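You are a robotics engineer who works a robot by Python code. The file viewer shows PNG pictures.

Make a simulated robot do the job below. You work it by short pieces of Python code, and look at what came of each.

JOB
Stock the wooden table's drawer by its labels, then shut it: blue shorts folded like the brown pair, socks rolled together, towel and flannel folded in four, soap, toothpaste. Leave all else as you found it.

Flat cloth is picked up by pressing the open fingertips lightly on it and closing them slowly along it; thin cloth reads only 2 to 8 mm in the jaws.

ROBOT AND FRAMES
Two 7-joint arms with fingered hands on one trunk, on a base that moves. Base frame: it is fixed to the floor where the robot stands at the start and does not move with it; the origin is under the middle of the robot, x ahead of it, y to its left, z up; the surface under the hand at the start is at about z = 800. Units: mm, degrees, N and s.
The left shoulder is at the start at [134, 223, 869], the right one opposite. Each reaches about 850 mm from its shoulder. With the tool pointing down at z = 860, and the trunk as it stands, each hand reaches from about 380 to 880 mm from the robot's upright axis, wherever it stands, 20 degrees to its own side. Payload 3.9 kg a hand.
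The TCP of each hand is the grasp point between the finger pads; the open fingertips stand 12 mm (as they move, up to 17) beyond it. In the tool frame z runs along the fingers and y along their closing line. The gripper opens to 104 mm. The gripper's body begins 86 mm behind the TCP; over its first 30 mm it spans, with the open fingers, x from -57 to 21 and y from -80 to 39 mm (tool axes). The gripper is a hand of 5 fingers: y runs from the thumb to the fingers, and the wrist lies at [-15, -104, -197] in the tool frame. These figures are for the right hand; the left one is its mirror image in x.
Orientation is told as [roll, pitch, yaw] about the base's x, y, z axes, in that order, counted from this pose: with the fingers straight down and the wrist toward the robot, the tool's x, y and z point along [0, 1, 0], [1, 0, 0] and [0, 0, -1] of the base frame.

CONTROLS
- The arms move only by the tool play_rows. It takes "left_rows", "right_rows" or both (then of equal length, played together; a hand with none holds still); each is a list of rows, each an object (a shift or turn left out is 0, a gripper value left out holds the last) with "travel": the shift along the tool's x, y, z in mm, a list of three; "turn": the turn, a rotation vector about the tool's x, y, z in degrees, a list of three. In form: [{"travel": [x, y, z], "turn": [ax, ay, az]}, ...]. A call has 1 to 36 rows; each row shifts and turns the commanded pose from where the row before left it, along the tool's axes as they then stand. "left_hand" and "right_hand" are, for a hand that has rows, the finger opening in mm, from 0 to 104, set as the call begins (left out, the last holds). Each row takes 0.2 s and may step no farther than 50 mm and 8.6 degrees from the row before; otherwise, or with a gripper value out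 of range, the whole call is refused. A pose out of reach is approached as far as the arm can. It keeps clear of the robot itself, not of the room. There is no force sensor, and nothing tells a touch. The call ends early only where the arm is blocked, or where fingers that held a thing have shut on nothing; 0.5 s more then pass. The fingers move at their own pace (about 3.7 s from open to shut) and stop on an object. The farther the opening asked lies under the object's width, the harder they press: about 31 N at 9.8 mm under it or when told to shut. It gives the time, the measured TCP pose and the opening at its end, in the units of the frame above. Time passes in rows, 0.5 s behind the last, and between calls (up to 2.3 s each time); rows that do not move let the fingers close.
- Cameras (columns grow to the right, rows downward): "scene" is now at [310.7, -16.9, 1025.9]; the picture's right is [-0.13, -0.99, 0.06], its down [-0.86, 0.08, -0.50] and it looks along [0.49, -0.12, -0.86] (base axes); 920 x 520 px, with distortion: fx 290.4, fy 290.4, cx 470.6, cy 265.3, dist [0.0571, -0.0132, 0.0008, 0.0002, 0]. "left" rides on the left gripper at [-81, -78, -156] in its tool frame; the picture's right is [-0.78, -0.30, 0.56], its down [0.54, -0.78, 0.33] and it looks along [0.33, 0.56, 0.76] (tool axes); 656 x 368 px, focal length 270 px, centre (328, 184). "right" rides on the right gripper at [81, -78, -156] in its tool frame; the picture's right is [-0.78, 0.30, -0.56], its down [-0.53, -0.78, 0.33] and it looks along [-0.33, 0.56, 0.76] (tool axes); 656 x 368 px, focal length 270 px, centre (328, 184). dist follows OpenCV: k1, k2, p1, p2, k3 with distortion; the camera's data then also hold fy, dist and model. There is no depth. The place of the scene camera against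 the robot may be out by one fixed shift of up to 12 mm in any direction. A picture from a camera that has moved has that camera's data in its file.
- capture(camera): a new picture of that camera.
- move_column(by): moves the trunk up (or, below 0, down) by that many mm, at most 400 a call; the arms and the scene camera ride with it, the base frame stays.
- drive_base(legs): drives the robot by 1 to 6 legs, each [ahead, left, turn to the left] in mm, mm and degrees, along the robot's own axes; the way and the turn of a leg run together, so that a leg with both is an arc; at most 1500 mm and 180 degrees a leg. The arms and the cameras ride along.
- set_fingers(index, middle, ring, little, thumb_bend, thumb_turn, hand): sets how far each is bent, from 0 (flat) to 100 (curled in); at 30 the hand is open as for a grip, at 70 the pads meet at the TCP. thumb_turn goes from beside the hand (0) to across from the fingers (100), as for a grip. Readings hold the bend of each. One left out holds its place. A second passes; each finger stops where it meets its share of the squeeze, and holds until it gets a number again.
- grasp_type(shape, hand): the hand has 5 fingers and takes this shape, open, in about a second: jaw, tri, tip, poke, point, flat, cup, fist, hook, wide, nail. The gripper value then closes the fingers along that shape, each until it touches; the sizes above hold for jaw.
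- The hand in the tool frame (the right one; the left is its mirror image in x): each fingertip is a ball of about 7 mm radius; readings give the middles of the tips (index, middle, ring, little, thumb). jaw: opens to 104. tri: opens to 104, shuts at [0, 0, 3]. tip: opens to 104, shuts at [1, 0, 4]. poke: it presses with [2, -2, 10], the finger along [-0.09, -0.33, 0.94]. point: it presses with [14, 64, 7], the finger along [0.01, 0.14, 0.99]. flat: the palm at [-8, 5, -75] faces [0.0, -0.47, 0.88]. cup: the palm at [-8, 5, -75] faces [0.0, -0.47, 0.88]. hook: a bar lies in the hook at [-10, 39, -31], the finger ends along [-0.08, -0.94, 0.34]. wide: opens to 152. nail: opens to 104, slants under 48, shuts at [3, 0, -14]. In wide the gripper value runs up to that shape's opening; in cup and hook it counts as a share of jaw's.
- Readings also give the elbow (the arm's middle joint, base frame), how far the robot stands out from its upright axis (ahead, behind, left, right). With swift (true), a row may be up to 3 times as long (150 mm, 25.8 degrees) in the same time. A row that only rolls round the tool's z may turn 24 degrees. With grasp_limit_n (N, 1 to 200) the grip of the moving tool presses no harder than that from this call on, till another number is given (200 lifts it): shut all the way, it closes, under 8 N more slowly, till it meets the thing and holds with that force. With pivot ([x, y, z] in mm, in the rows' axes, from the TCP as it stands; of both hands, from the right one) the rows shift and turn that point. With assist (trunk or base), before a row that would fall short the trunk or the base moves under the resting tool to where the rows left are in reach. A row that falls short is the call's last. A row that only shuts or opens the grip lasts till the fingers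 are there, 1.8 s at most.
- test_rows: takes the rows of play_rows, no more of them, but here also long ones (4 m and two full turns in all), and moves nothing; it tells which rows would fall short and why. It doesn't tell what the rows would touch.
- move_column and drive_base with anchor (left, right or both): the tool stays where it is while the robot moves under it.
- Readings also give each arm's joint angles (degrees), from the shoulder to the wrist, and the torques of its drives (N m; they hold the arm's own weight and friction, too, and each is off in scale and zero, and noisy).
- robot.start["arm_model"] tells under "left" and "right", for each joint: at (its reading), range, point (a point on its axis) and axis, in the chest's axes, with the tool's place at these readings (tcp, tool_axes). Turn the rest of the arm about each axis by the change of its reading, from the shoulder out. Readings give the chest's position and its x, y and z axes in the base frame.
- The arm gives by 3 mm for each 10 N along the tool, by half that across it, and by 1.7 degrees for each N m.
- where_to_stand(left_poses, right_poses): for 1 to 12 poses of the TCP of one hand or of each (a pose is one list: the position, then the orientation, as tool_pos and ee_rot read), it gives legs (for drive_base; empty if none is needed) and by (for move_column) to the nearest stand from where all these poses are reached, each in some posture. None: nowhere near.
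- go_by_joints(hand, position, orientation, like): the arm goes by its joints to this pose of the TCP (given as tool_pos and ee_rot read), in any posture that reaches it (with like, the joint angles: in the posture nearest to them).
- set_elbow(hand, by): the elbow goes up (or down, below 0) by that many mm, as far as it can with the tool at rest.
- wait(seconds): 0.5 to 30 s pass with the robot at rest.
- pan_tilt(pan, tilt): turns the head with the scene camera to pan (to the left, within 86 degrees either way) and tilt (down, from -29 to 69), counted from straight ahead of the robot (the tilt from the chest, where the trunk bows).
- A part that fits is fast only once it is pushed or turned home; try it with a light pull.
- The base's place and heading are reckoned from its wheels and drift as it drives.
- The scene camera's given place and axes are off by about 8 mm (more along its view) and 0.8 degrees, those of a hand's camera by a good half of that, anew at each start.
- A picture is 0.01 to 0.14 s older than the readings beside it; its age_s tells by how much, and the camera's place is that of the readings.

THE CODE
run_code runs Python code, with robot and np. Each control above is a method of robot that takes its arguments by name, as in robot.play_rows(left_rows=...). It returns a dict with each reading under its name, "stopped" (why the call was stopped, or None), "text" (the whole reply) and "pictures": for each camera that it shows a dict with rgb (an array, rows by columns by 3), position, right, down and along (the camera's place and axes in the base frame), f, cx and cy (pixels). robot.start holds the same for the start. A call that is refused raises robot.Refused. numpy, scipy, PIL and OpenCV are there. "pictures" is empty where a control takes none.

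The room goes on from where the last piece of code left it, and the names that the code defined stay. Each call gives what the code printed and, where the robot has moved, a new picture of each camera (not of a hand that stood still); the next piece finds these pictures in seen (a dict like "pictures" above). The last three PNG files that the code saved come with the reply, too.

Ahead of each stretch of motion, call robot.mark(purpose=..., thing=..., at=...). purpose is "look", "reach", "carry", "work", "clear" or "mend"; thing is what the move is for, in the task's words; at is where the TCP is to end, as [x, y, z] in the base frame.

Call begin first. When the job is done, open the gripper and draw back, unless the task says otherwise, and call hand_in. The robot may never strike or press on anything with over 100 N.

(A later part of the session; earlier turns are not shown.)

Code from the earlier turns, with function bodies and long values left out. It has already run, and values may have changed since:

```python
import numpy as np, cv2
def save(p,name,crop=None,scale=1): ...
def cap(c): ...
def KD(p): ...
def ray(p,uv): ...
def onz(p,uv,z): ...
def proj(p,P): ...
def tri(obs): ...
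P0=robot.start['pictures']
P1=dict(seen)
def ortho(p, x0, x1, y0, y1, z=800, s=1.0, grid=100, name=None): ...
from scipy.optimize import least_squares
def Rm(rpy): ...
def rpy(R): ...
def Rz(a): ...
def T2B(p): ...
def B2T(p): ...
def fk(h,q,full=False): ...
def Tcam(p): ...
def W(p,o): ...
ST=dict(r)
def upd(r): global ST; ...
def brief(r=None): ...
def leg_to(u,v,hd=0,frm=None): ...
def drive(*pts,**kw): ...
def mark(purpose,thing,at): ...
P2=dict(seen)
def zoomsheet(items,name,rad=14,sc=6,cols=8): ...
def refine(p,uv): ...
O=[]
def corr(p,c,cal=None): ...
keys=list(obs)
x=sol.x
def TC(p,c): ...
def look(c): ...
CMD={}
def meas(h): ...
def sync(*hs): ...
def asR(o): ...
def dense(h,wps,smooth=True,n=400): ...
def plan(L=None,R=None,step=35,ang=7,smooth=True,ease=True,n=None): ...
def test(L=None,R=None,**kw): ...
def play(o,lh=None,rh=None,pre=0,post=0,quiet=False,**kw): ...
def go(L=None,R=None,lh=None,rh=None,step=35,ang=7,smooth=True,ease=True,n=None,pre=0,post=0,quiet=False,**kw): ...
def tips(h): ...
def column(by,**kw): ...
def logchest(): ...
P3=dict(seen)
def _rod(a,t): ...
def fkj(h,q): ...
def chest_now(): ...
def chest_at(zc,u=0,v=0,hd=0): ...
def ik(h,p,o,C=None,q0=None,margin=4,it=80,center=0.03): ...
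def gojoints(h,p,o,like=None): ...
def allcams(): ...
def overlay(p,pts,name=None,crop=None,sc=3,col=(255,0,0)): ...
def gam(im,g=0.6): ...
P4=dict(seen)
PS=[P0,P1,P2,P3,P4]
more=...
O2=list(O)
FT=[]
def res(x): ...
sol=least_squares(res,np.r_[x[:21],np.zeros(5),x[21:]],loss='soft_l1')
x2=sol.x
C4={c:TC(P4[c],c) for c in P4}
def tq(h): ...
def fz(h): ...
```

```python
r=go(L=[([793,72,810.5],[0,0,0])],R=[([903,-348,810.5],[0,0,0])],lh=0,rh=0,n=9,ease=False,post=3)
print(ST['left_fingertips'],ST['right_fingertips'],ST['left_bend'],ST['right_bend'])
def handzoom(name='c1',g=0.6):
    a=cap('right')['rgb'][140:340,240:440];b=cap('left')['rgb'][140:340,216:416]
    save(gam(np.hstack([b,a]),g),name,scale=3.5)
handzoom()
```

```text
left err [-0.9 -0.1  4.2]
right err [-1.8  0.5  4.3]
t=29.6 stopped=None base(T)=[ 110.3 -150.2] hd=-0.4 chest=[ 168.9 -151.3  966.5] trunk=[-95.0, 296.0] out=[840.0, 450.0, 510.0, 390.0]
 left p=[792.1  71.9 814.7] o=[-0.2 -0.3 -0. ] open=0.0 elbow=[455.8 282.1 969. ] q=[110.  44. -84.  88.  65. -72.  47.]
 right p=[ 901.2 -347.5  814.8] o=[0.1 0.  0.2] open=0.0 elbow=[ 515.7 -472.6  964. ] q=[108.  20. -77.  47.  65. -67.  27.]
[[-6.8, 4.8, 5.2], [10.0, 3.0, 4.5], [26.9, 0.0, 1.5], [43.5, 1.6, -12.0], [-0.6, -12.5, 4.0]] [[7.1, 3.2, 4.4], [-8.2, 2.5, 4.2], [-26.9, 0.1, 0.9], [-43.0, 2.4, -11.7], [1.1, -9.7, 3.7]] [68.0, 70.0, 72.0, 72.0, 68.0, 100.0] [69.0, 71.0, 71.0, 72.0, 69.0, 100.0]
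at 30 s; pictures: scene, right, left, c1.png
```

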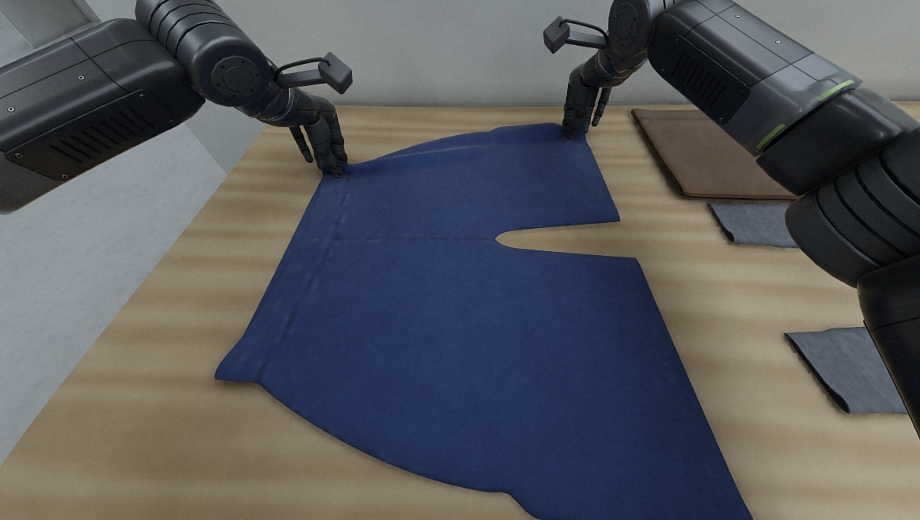

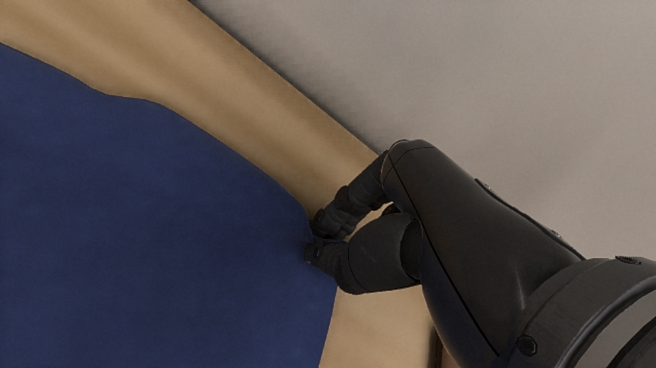

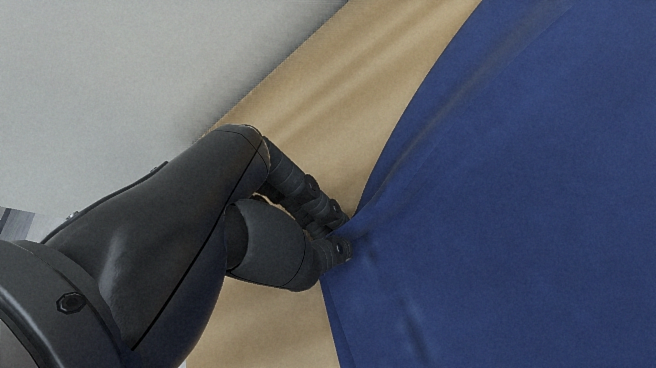

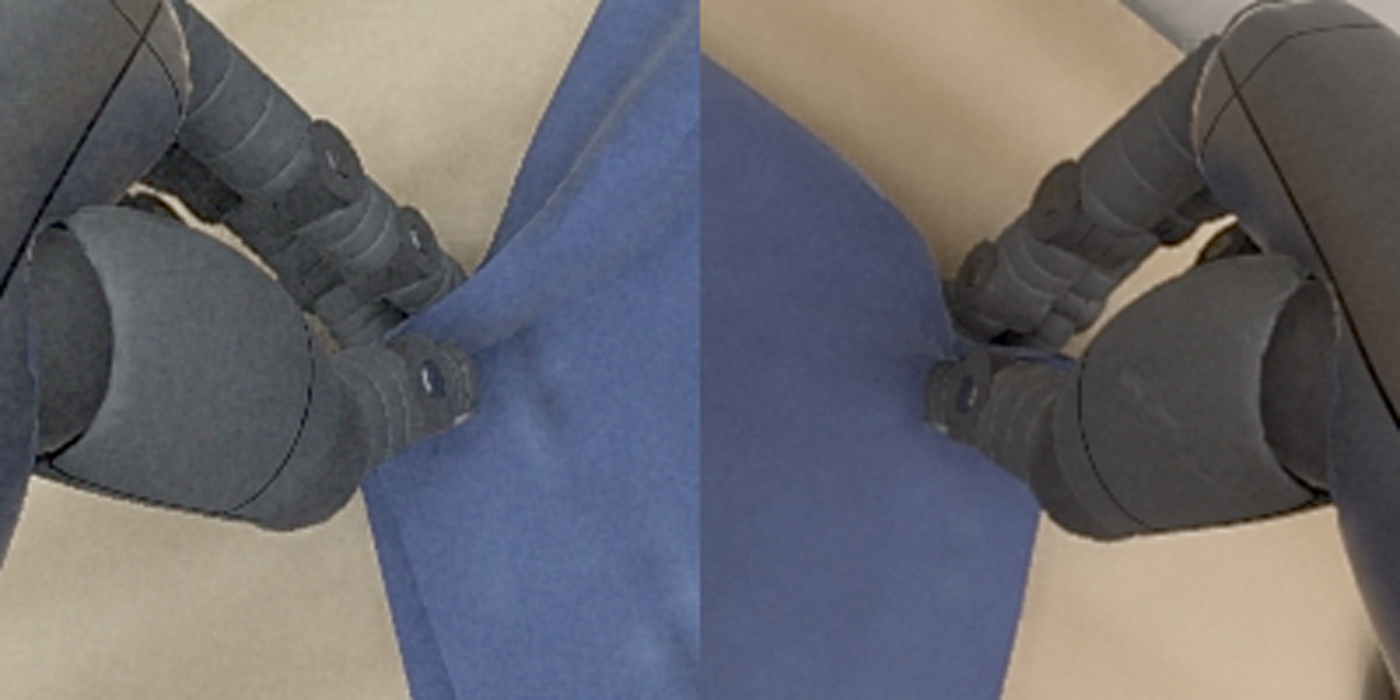

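```python
mark('work','blue shorts',[790,-345,995])
r=go(L=[([785,72,850],[0,-3,0]),([740,71,902],[0,-15,0])],R=[([885,-348,875],[0,-3,0]),([790,-345,995],[0,-15,0])],step=25)
handzoom()
```

```text
left err [-1.4  0.5  1.5]
right err [-1.   0.3  0.8]
t=32.9 stopped=None base(T)=[ 110.4 -150.2] hd=-0.4 chest=[ 168.6 -151.4  967.7] trunk=[-95.0, 296.0] out=[720.0, 450.0, 550.0, 490.0]
 left p=[738.6  71.5 903.5] o=[ -0.4 -14.8   0.1] open=0.0 elbow=[411.4 323.8 991. ] q=[116.  54. -80. 110.  57. -75.  58.]
 right p=[ 789.  -344.7  995.8] o=[ -0.3 -14.8   0.1] open=0.0 elbow=[ 458.8 -566.8 1026. ] q=[122.  39. -72.  89.  61. -82.  47.]
at 33 s; pictures: scene, right, left, c1.png
```

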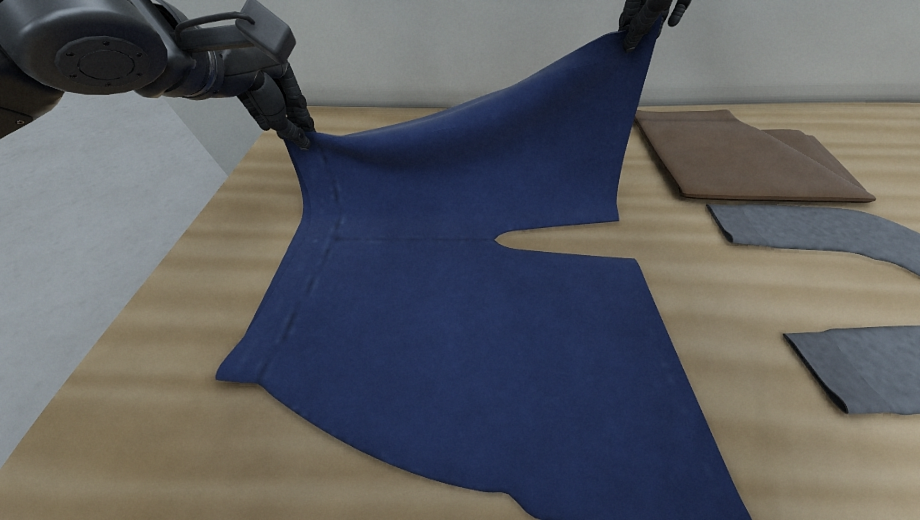

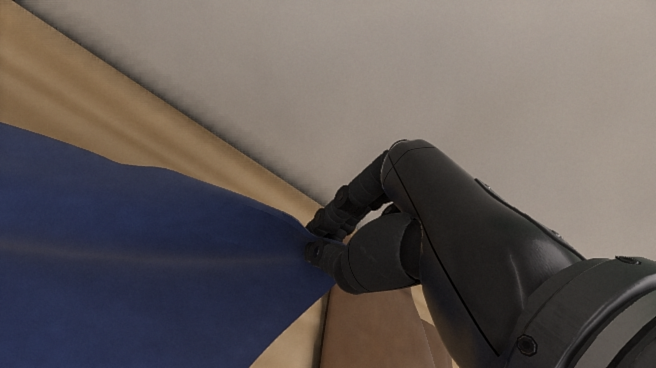

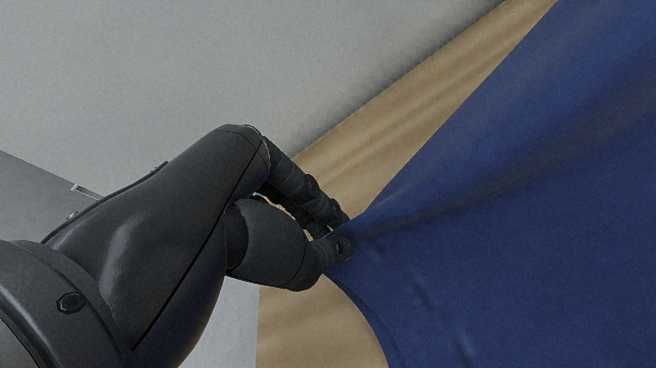

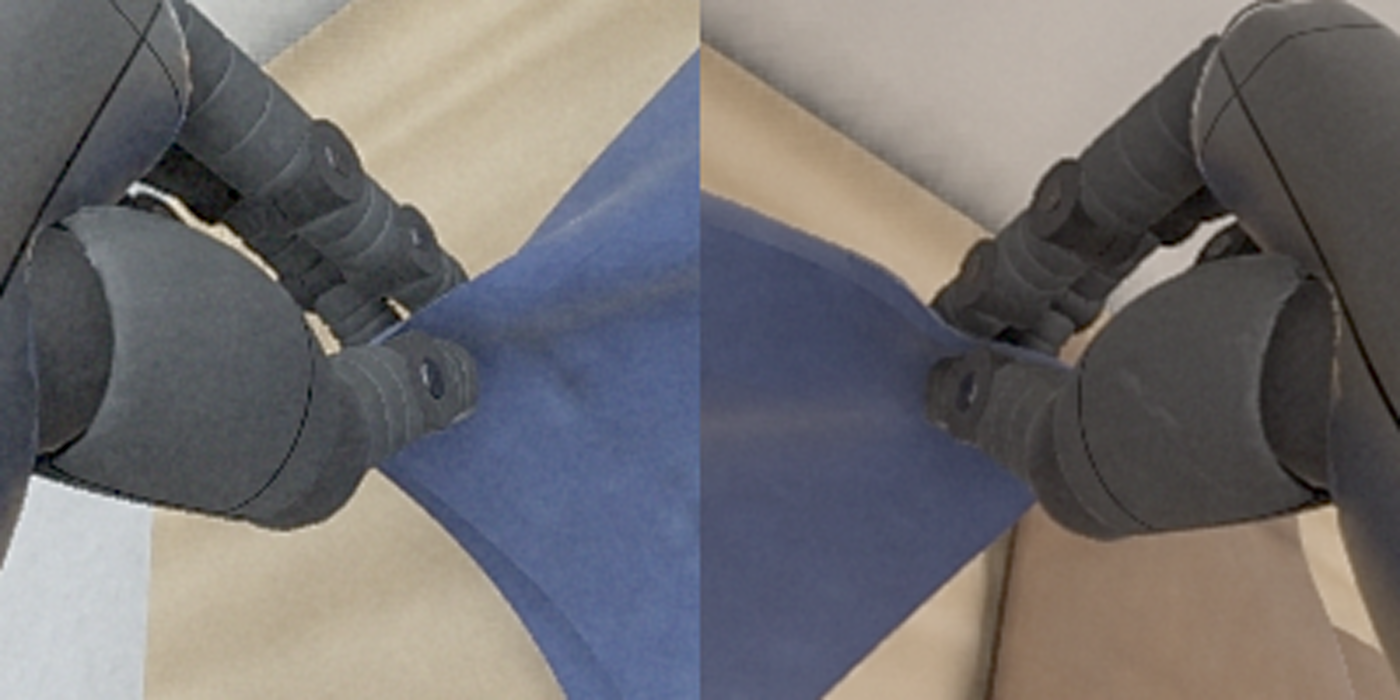

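```python
mark('work','blue shorts',[580,-345,995])
r=drive((-100,-150,-0.4));sync();brief(r)
```

```text
t=35.3 stopped=None base(T)=[-106.4 -149. ] hd=-0.3 chest=[ -46.7 -151.5  967.6] trunk=[-96.0, 296.0] out=[720.0, 450.0, 550.0, 490.0]
 left p=[524.1  69.9 903. ] o=[  0.1 -15.1  -0.1] open=0.0 elbow=[197.  322.5 991. ] q=[116.  54. -80. 110.  57. -75.  58.]
 right p=[ 573.4 -346.5  995.2] o=[ -0.3 -14.8  -0.1] open=0.0 elbow=[ 242.5 -567.6 1026. ] q=[122.  39. -72.  89.  61. -82.  47.]
at 36 s; pictures: scene, right, left
```

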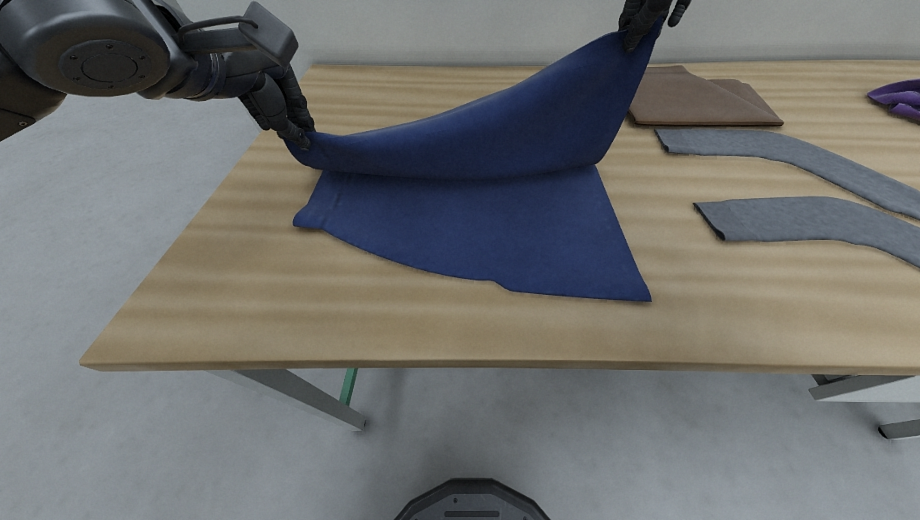

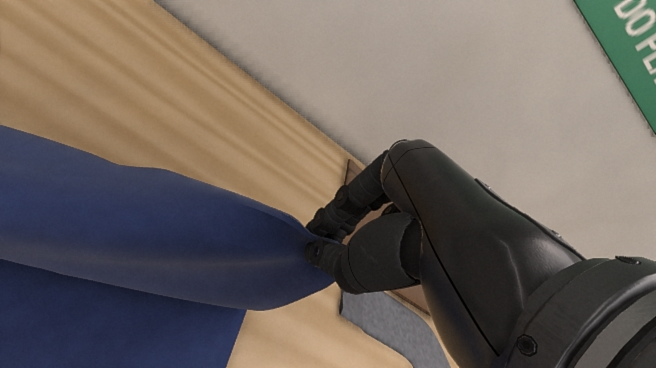

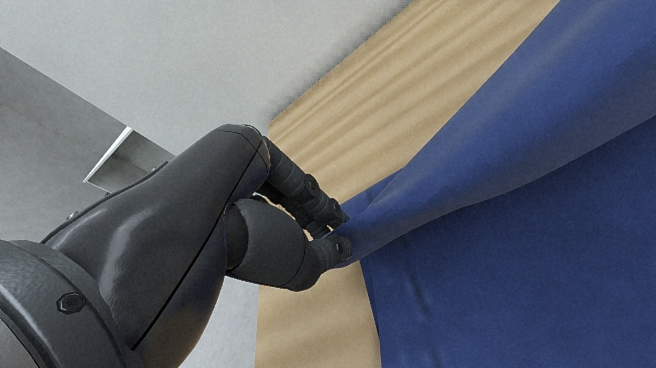

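```python
C={c:TC(seen[c],c) for c in seen}
print(onz(C['scene'],[(293,224),(325,230),(651,301),(510,290)],812), onz(C['scene'],[(82,362),(470,361),(900,366)],800))
for pit in(-20,-30,-40):
    print(pit,[ (lambda a:(a[0].round(0),round(a[1],1),a[2][3].round(0),a[2][5].round(0)))(ik(h,p,[0,pit,0],q0=ST[h+'_joint angles'])) for h,p in(('right',[365,-345,835]),('left',[480,72,832]))])
Lw=[([505,71,880],[0,-25,0]),([480,72,832],[0,-35,0])]
Rw=[([450,-345,935],[0,-20,0]),([365,-345,835],[0,-25,0])]
test(Lw,Rw,step=25)
```

```text
[[ 448.1  106.5  812. ]
 [ 435.9   57.5  812. ]
 [ 313.8 -371.7  812. ]
 [ 330.6 -202.9  812. ]] [[ 255.7  266.1  800. ]
 [ 246.  -151.4  800. ]
 [ 241.3 -608.6  800. ]]
-20 [(array([108.,  60., -78., 140.,  51., -88.,  77.]), 27.0, array([ 165., -650.,  962.]), array([ 236., -359., 1007.])), (array([101.,  61., -77., 125.,  40., -74.,  69.]), 0.0, array([167., 349., 940.]), array([314.,  87., 982.]))]
-30 [(array([104.,  59., -76., 140.,  43., -87.,  77.]), 49.0, array([ 168., -647.,  949.]), array([ 238., -356.,  995.])), (array([ 95.,  64., -76., 131.,  24., -71.,  75.]), 0.0, array([153., 356., 923.]), array([291.,  87., 951.]))]
-40 [(array([ 98.,  58., -74., 140.,  31., -87.,  77.]), 69.7, array([ 172., -643.,  928.]), array([ 240., -351.,  974.])), (array([ 87.,  65., -76., 134.,   6., -69.,  82.]), 0.0, array([141., 360., 905.]), array([273.,  87., 916.]))]
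12 rows: right hand would fall short: row 10, 11, 12 (row 10: joint 4 at its end (1 is at the shoulder); short by 5.0 mm and 0.0 degrees; the last pose is in reach with the trunk moved by 100.0 mm; with assist the robot looks for a place from which the rows are in reach)
left fingertips at the last pose, as now bent (base frame): [[456.0, 179.0, 830.0], [452.0, 195.0, 830.0], [443.0, 211.0, 831.0], [434.0, 225.0, 843.0], [441.0, 181.0, 823.0]]
right fingertips at the last pose, as now bent (base frame): [[439.0, -241.0, 832.0], [443.0, -257.0, 832.0], [443.0, -275.0, 833.0], [443.0, -291.0, 846.0], [429.0, -249.0, 828.0]]
at 36 s; pictures: scene
```

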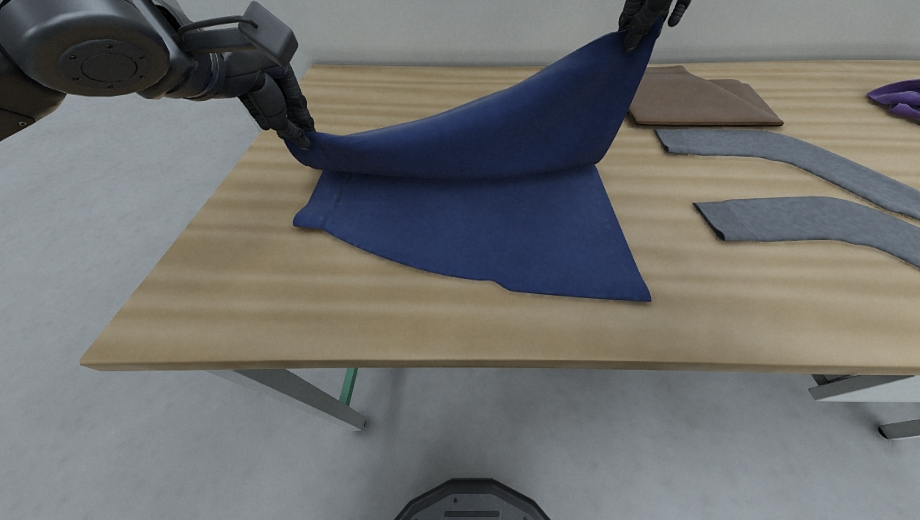

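```python
mark('work','blue shorts',[365,-345,835])
r=column(120,anchor='both');brief(r)
Lw=[([505,71,880],[0,-28,0]),([482,72,834],[0,-40,0])]
Rw=[([450,-345,935],[0,-25,0]),([365,-345,836],[0,-35,0])]
t=test(Lw,Rw,step=25)
if 'short' not in t['text']:
    r=go(Lw,Rw,step=25)
```

```text
t=38.5 stopped=None base(T)=[-106.4 -149. ] hd=-0.3 chest=[-103.  -151.1 1098.8] trunk=[-216.0, 176.0] out=[720.0, 410.0, 530.0, 480.0]
 left p=[523.9  69.7 902. ] o=[  0.1 -15.1  -0.2] open=0.0 elbow=[ 163.4  307.  1084. ] q=[ 94.  50. -91. 100.  41. -58.  66.]
 right p=[ 573.3 -346.6  994.3] o=[ -0.4 -14.8  -0.1] open=0.0 elbow=[ 200.2 -563.5 1110. ] q=[ 99.  38. -82.  85.  52. -65.  53.]
12 rows: every row is in reach
left fingertips at the last pose, as now bent (base frame): [[459.0, 179.0, 834.0], [454.0, 196.0, 834.0], [445.0, 211.0, 834.0], [434.0, 225.0, 846.0], [444.0, 182.0, 825.0]]
right fingertips at the last pose, as now bent (base frame): [[439.0, -241.0, 835.0], [443.0, -256.0, 835.0], [443.0, -275.0, 836.0], [441.0, -292.0, 847.0], [431.0, -249.0, 829.0]]
left err [-0.  0.  1.]
right err [-0.2  0.6  0.9]
t=42.3 stopped=None base(T)=[-106.4 -149. ] hd=-0.3 chest=[-104.8 -151.3 1099.5] trunk=[-216.0, 176.0] out=[610.0, 410.0, 550.0, 560.0]
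 left p=[482.  72. 835.] o=[ -0.4 -40.    0.2] open=0.0 elbow=[ 114.7  331.3 1004. ] q=[ 69.  56. -90. 113. -17. -58. 100.]
 right p=[ 364.8 -344.4  836.9] o=[  0.1 -34.9  -0.1] open=0.0 elbow=[  91.4 -647.  1003. ] q=[ 67.  59. -95. 135. -16. -76.  96.]
at 43 s; pictures: scene, right, left
```

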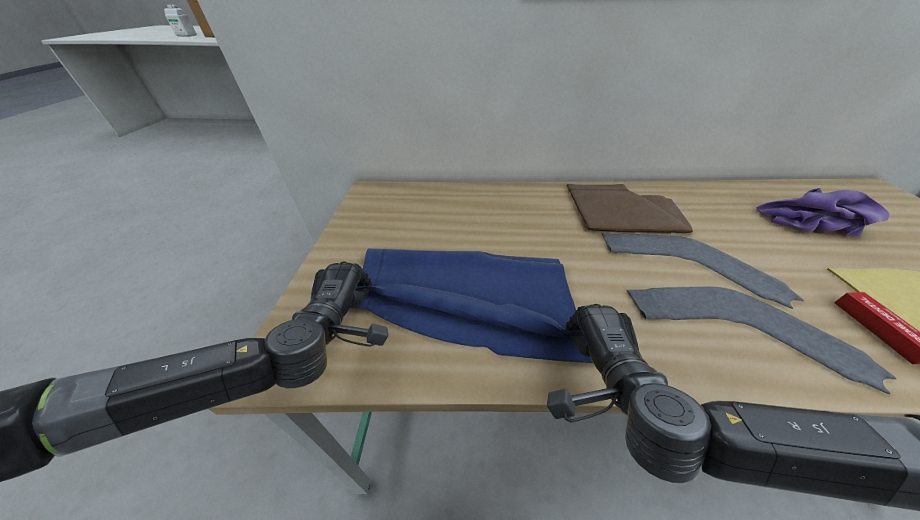

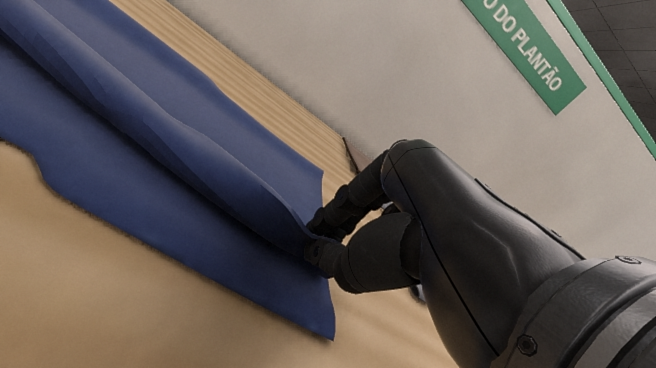

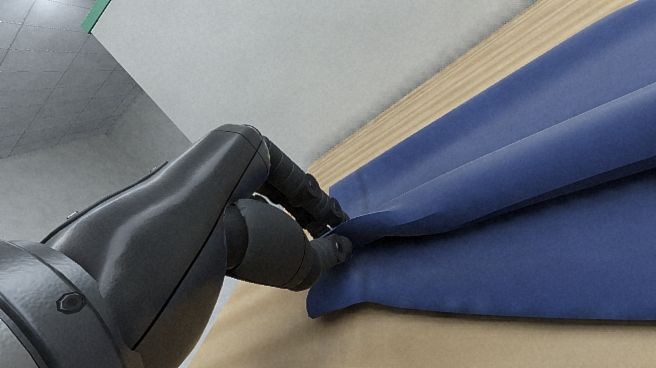

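```python
C={c:TC(seen[c],c) for c in seen}
ortho(C['scene'],230,750,-480,220,z=818,s=1.6,grid=50,name='c1')
handzoom('c2')
```

```text
at 43 s; pictures: c1.png, c2.png
```

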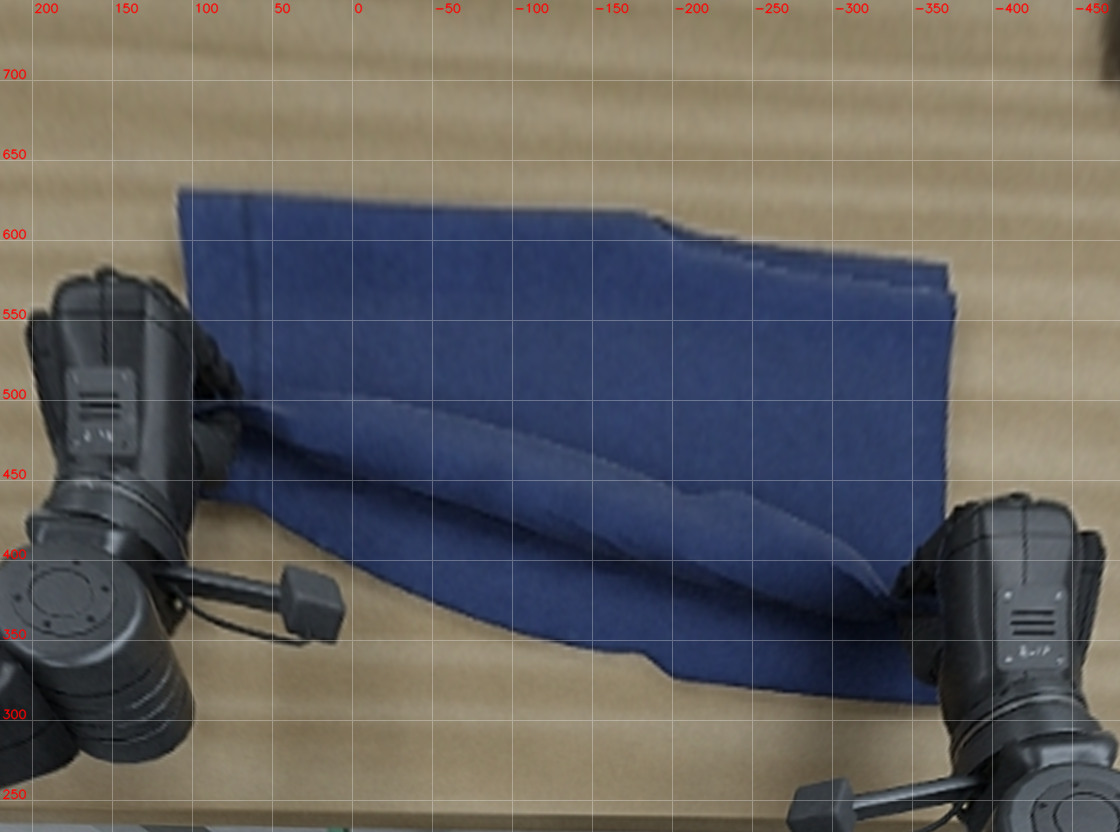

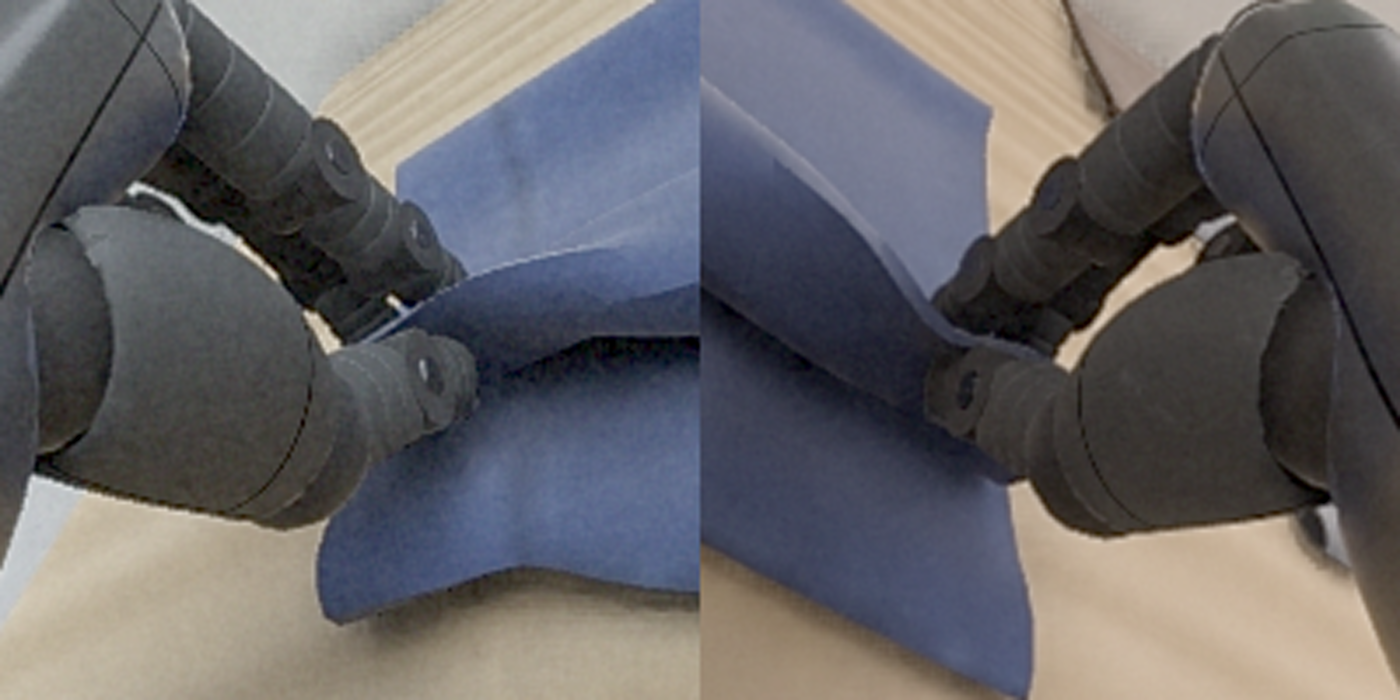

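```python
mark('clear','blue shorts',[360,-440,930])
Lw=[([480,73,842],[0,-40,0]),([462,120,858],[0,-35,0]),([470,190,950],[0,-15,0])]
Rw=[([363,-346,844],[0,-35,0]),([345,-395,860],[0,-28,0]),([380,-450,950],[0,-5,0])]
t=test(Lw,Rw,step=[2,20,35])
if 'short' not in t['text']:
    r=go(Lw,Rw,step=[2,20,35],lh=45,rh=45)
    C=allcams();ortho(C['scene'],230,750,-480,220,z=815,s=1.6,grid=50,name='c1')
```

```text
12 rows: every row is in reach
left fingertips at the last pose, as now bent (base frame): [[419.0, 291.0, 948.0], [414.0, 307.0, 947.0], [405.0, 323.0, 950.0], [400.0, 338.0, 963.0], [401.0, 293.0, 945.0]]
right fingertips at the last pose, as now bent (base frame): [[478.0, -339.0, 946.0], [481.0, -355.0, 947.0], [482.0, -373.0, 949.0], [487.0, -389.0, 963.0], [467.0, -348.0, 947.0]]
left err [-0.2  1.   1.4]
right err [-0.4 -0.   0.2]
t=46.9 stopped=None base(T)=[-106.4 -149. ] hd=-0.3 chest=[-105.4 -151.2 1100.6] trunk=[-216.0, 176.0] out=[630.0, 410.0, 590.0, 600.0]
 left p=[469.8 191.  951.4] o=[  0.2 -15.1  -0. ] open=45.8 elbow=[  64.3  373.4 1103. ] q=[ 99.  71. -90. 108.  55. -53.  50.]
 right p=[ 379.6 -450.   950.2] o=[ 0.1 -4.9 -0.1] open=45.1 elbow=[  47.9 -681.7 1100. ] q=[ 97.  72. -82. 122.  62. -70.  54.]
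at 47 s; pictures: scene, right, left, c1.png
```

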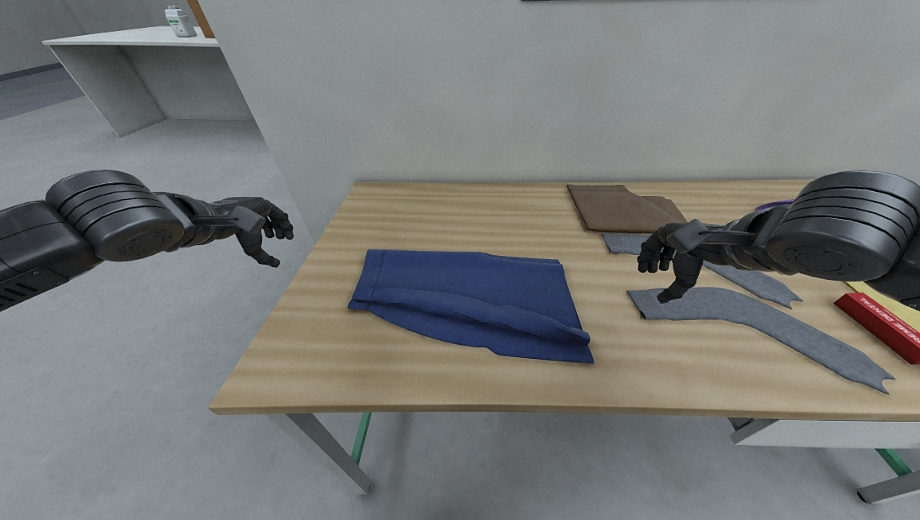

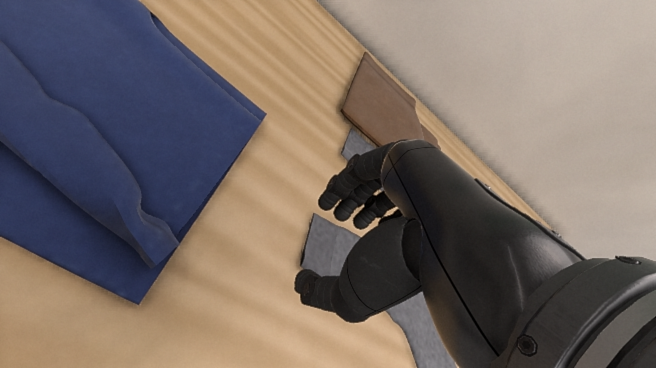

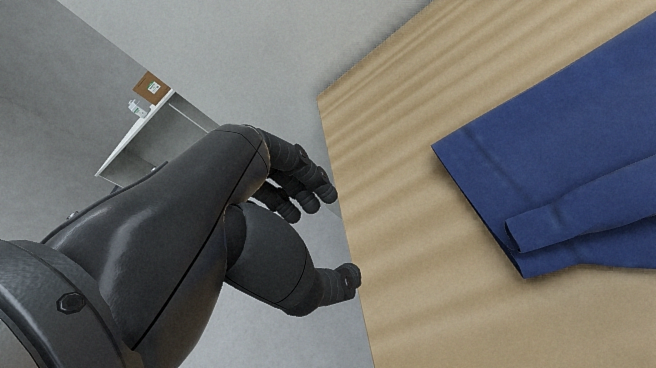

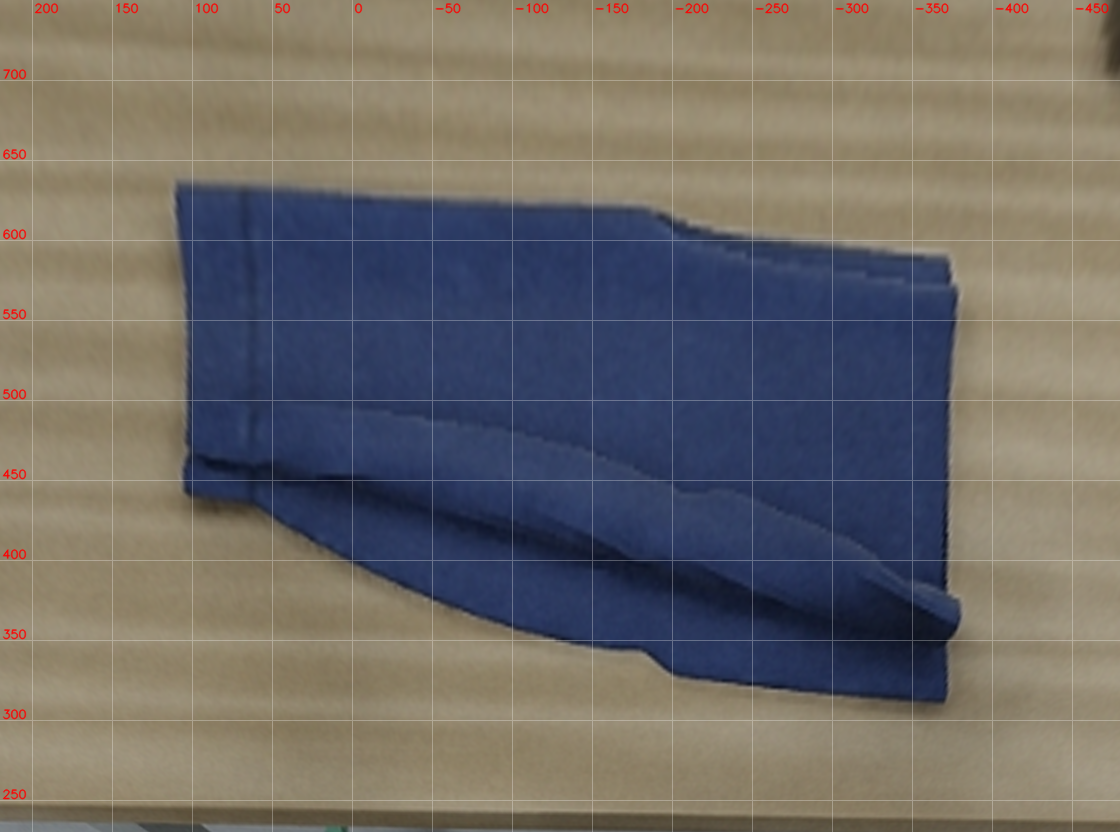

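```python
def zoom(p,crop,sc=4,g=0.6,name=None,grid=20):
    im=cv2.resize(gam(p['rgb'][crop[1]:crop[3],crop[0]:crop[2]],g),None,fx=sc,fy=sc,interpolation=cv2.INTER_CUBIC).copy()
    for u in range(int(np.ceil(crop[0]/grid)*grid),crop[2],grid):
        X=int((u-crop[0]+.5)*sc);cv2.line(im,(X,0),(X,7),(255,0,0),1);cv2.putText(im,str(u),(X-10,18),0,0.38,(255,0,0),1,cv2.LINE_AA)
    for v in range(int(np.ceil(crop[1]/grid)*grid),crop[3],grid):
        Y=int((v-crop[1]+.5)*sc);cv2.line(im,(0,Y),(7,Y),(255,0,0),1);cv2.putText(im,str(v),(9,Y+4),0,0.38,(255,0,0),1,cv2.LINE_AA)
    if name: save(im,name)
    return im
zoom(C['scene'],(340,240,610,370),5,name='c1')
ims=[gam(ortho(C[c],280,660,-400,130,z=830,s=1.4,grid=50),0.6) for c in('scene','left','right')]
save(np.vstack([np.hstack(ims[:2]),np.hstack([ims[2],ims[2]*0])]),'c2')
```

```text
at 47 s; pictures: c1.png, c2.png
```

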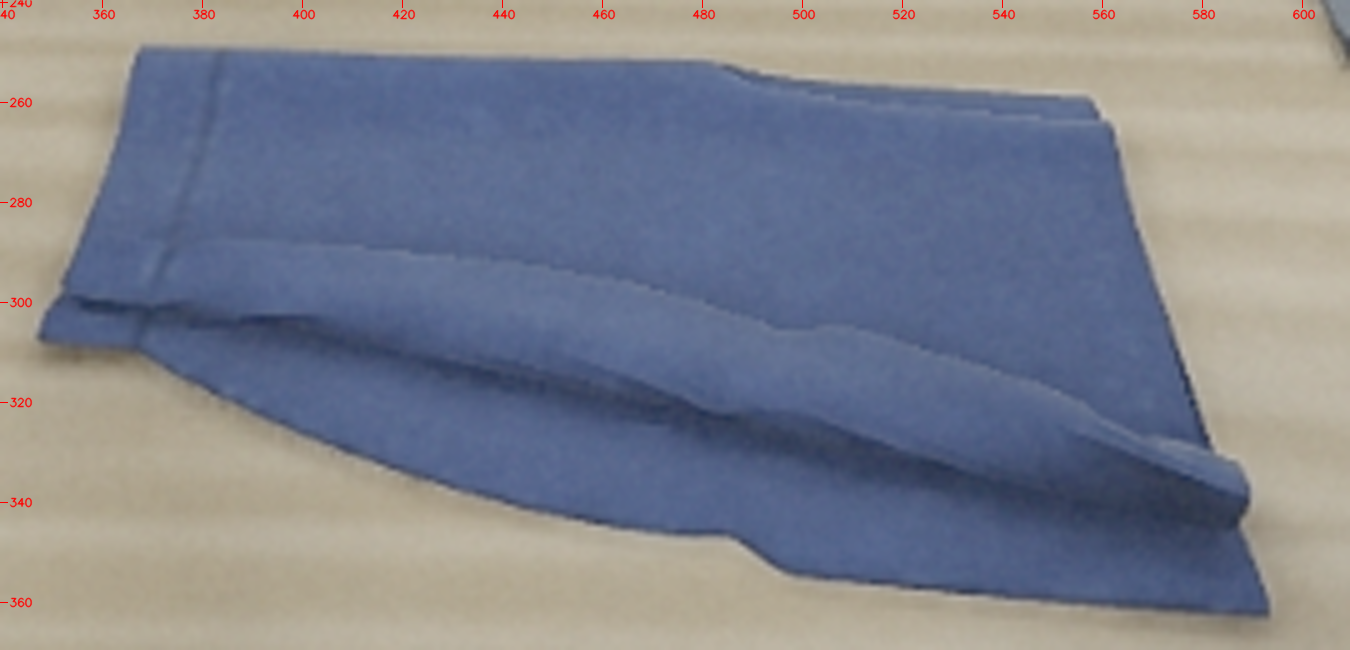

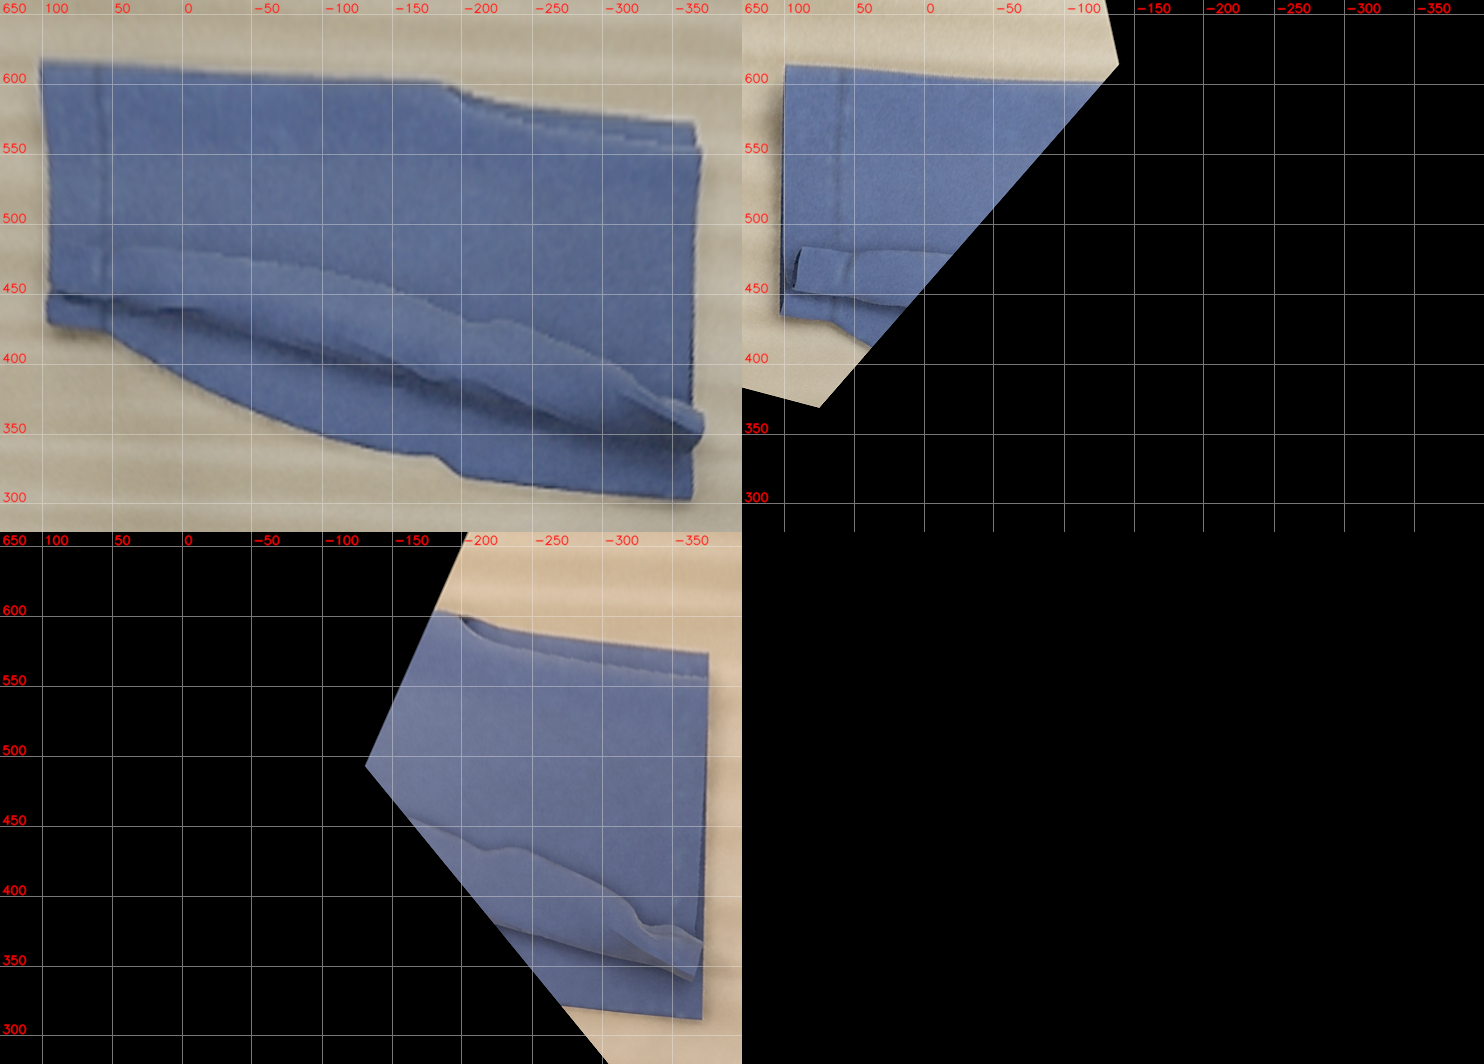

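```python
def at(p,o,off):
    return (np.array(p,float)-asR(o)@np.array(off,float),o)
F=[0,59,4];o8=[0,8,0]
Lw=[at([515,30,880],o8,F),at([507,5,823],o8,F),at([470,5,823],o8,F),at([440,5,834],o8,F),at([410,5,827],o8,F),at([380,5,826],o8,F),at([370,20,880],[0,0,0],F)]
Rw=[at([460,-285,880],o8,F),at([452,-255,822],o8,F),at([410,-255,822],o8,F),at([368,-255,835],o8,F),at([335,-255,826],o8,F),at([300,-255,824],o8,F),at([310,-290,880],[0,0,0],F)]
st=[25,20,18,18,18,18,25]
t=test(Lw,Rw,step=st)
if 'short' not in t['text']:
    mark('mend','blue shorts',Rw[-1][0])
    r=go(Lw,Rw,step=st,lh=104,rh=104)
    C=allcams();ortho(C['scene'],230,750,-480,220,z=815,s=1.6,grid=50,name='c1')
```

```text
23 rows: right hand would fall short: row 22, 23 (row 22: joint 4 at its end (1 is at the shoulder); short by 5.0 mm and 1.0 degrees; the last pose is in reach with the trunk moved by 50.0 mm; with assist the robot looks for a place from which the rows are in reach)
left fingertips at the last pose, as now bent (base frame): [[328.0, 95.0, 881.0], [324.0, 111.0, 882.0], [320.0, 128.0, 885.0], [318.0, 143.0, 897.0], [267.0, 86.0, 882.0]]
right fingertips at the last pose, as now bent (base frame): [[340.0, -209.0, 880.0], [344.0, -226.0, 880.0], [348.0, -242.0, 884.0], [353.0, -256.0, 896.0], [282.0, -230.0, 881.0]]
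at 47 s; pictures: scene
```

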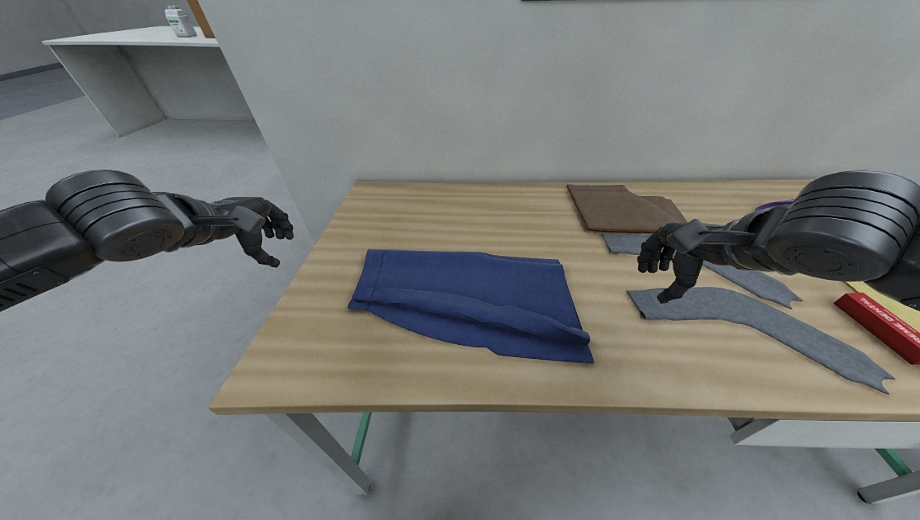

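```python
Lw[-1]=at([400,40,900],o8,F);Rw[-1]=at([345,-290,900],o8,F)
Lw.insert(-1,at([376,5,850],o8,F));Rw.insert(-1,at([298,-257,850],o8,F))
st=[25,20,18,18,18,18,20,30]
t=test(Lw,Rw,step=st)
if 'short' not in t['text']:
    mark('mend','blue shorts',Rw[-1][0])
    r=go(Lw,Rw,step=st,lh=104,rh=104)
    C=allcams();ortho(C['scene'],230,750,-480,220,z=815,s=1.6,grid=50,name='c1')
```

```text
24 rows: every row is in reach
left fingertips at the last pose, as now bent (base frame): [[352.0, 121.0, 905.0], [348.0, 138.0, 906.0], [345.0, 155.0, 909.0], [345.0, 170.0, 921.0], [292.0, 113.0, 915.0]]
right fingertips at the last pose, as now bent (base frame): [[375.0, -201.0, 905.0], [379.0, -218.0, 905.0], [383.0, -234.0, 909.0], [390.0, -247.0, 920.0], [317.0, -221.0, 914.0]]
left err [0.  0.1 1.1]
right err [-0.1  0.1  0.4]
t=52.9 stopped=None base(T)=[-106.4 -149. ] hd=-0.3 chest=[-104.7 -151.1 1099.5] trunk=[-216.0, 176.0] out=[530.0, 410.0, 550.0, 520.0]
 left p=[342.1  40.1 913.3] o=[-0.2  8.   0.1] open=103.7 elbow=[ 136.1  330.2 1117. ] q=[103.  56. -92. 124.  68. -81.  71.]
 right p=[ 287.  -289.9  912.6] o=[0.  7.9 0.1] open=98.9 elbow=[ 166.5 -604.6 1097. ] q=[ 96.  47. -84. 133.  65. -92.  84.]
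at 53 s; pictures: scene, right, left, c1.png
```

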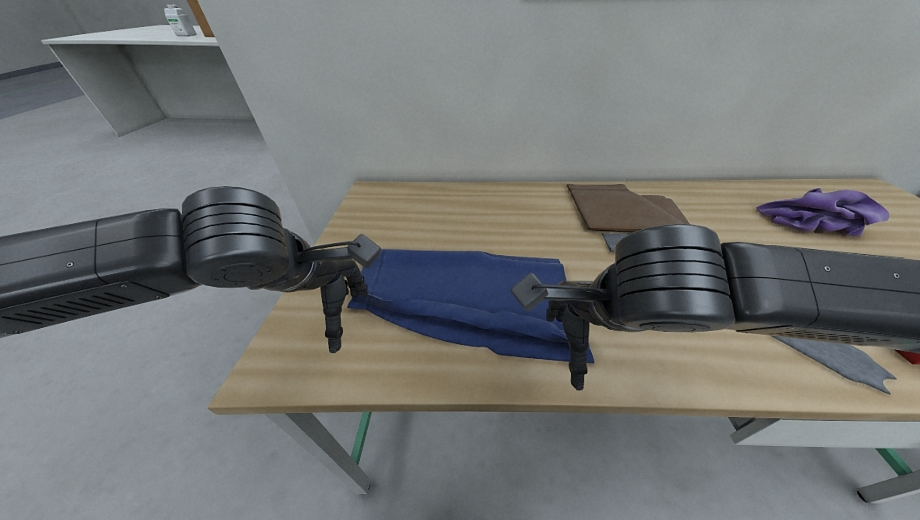

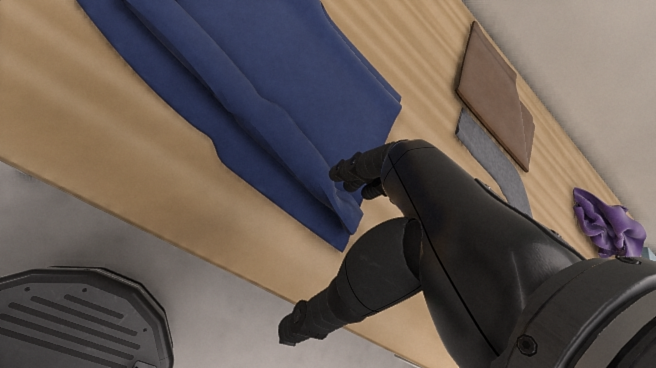

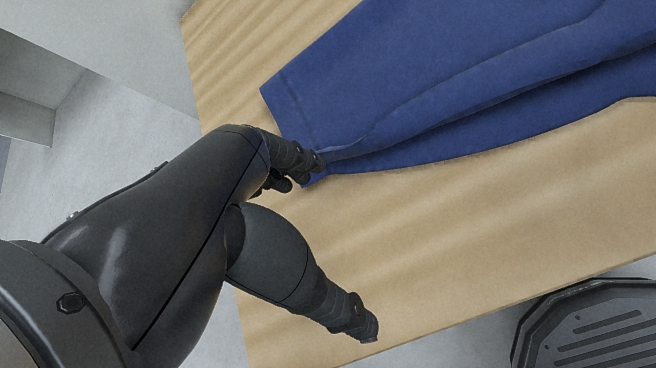

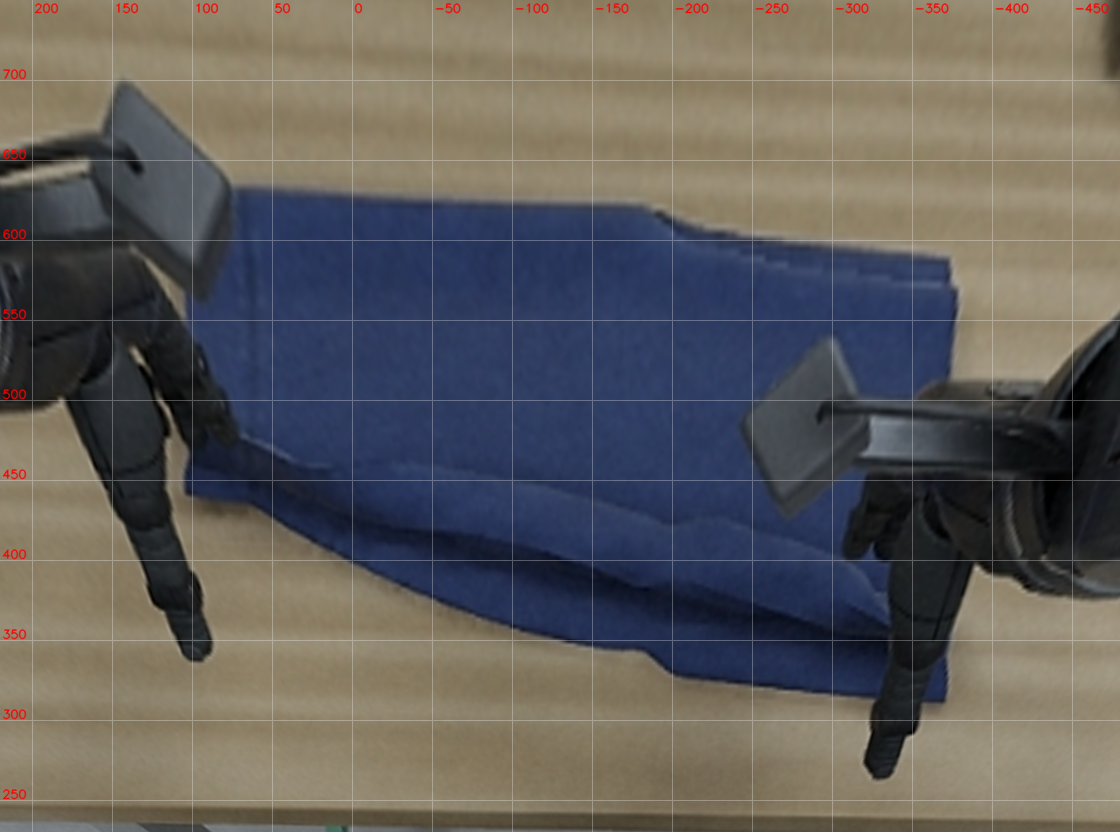

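```python
zoom(C['left'],(290,0,656,210),4,name='c1')
zoom(C['right'],(70,0,400,260),4,name='c2')
zoom(C['scene'],(340,240,610,370),5,name='c3')
```

```text
at 53 s; pictures: c1.png, c2.png, c3.png
```

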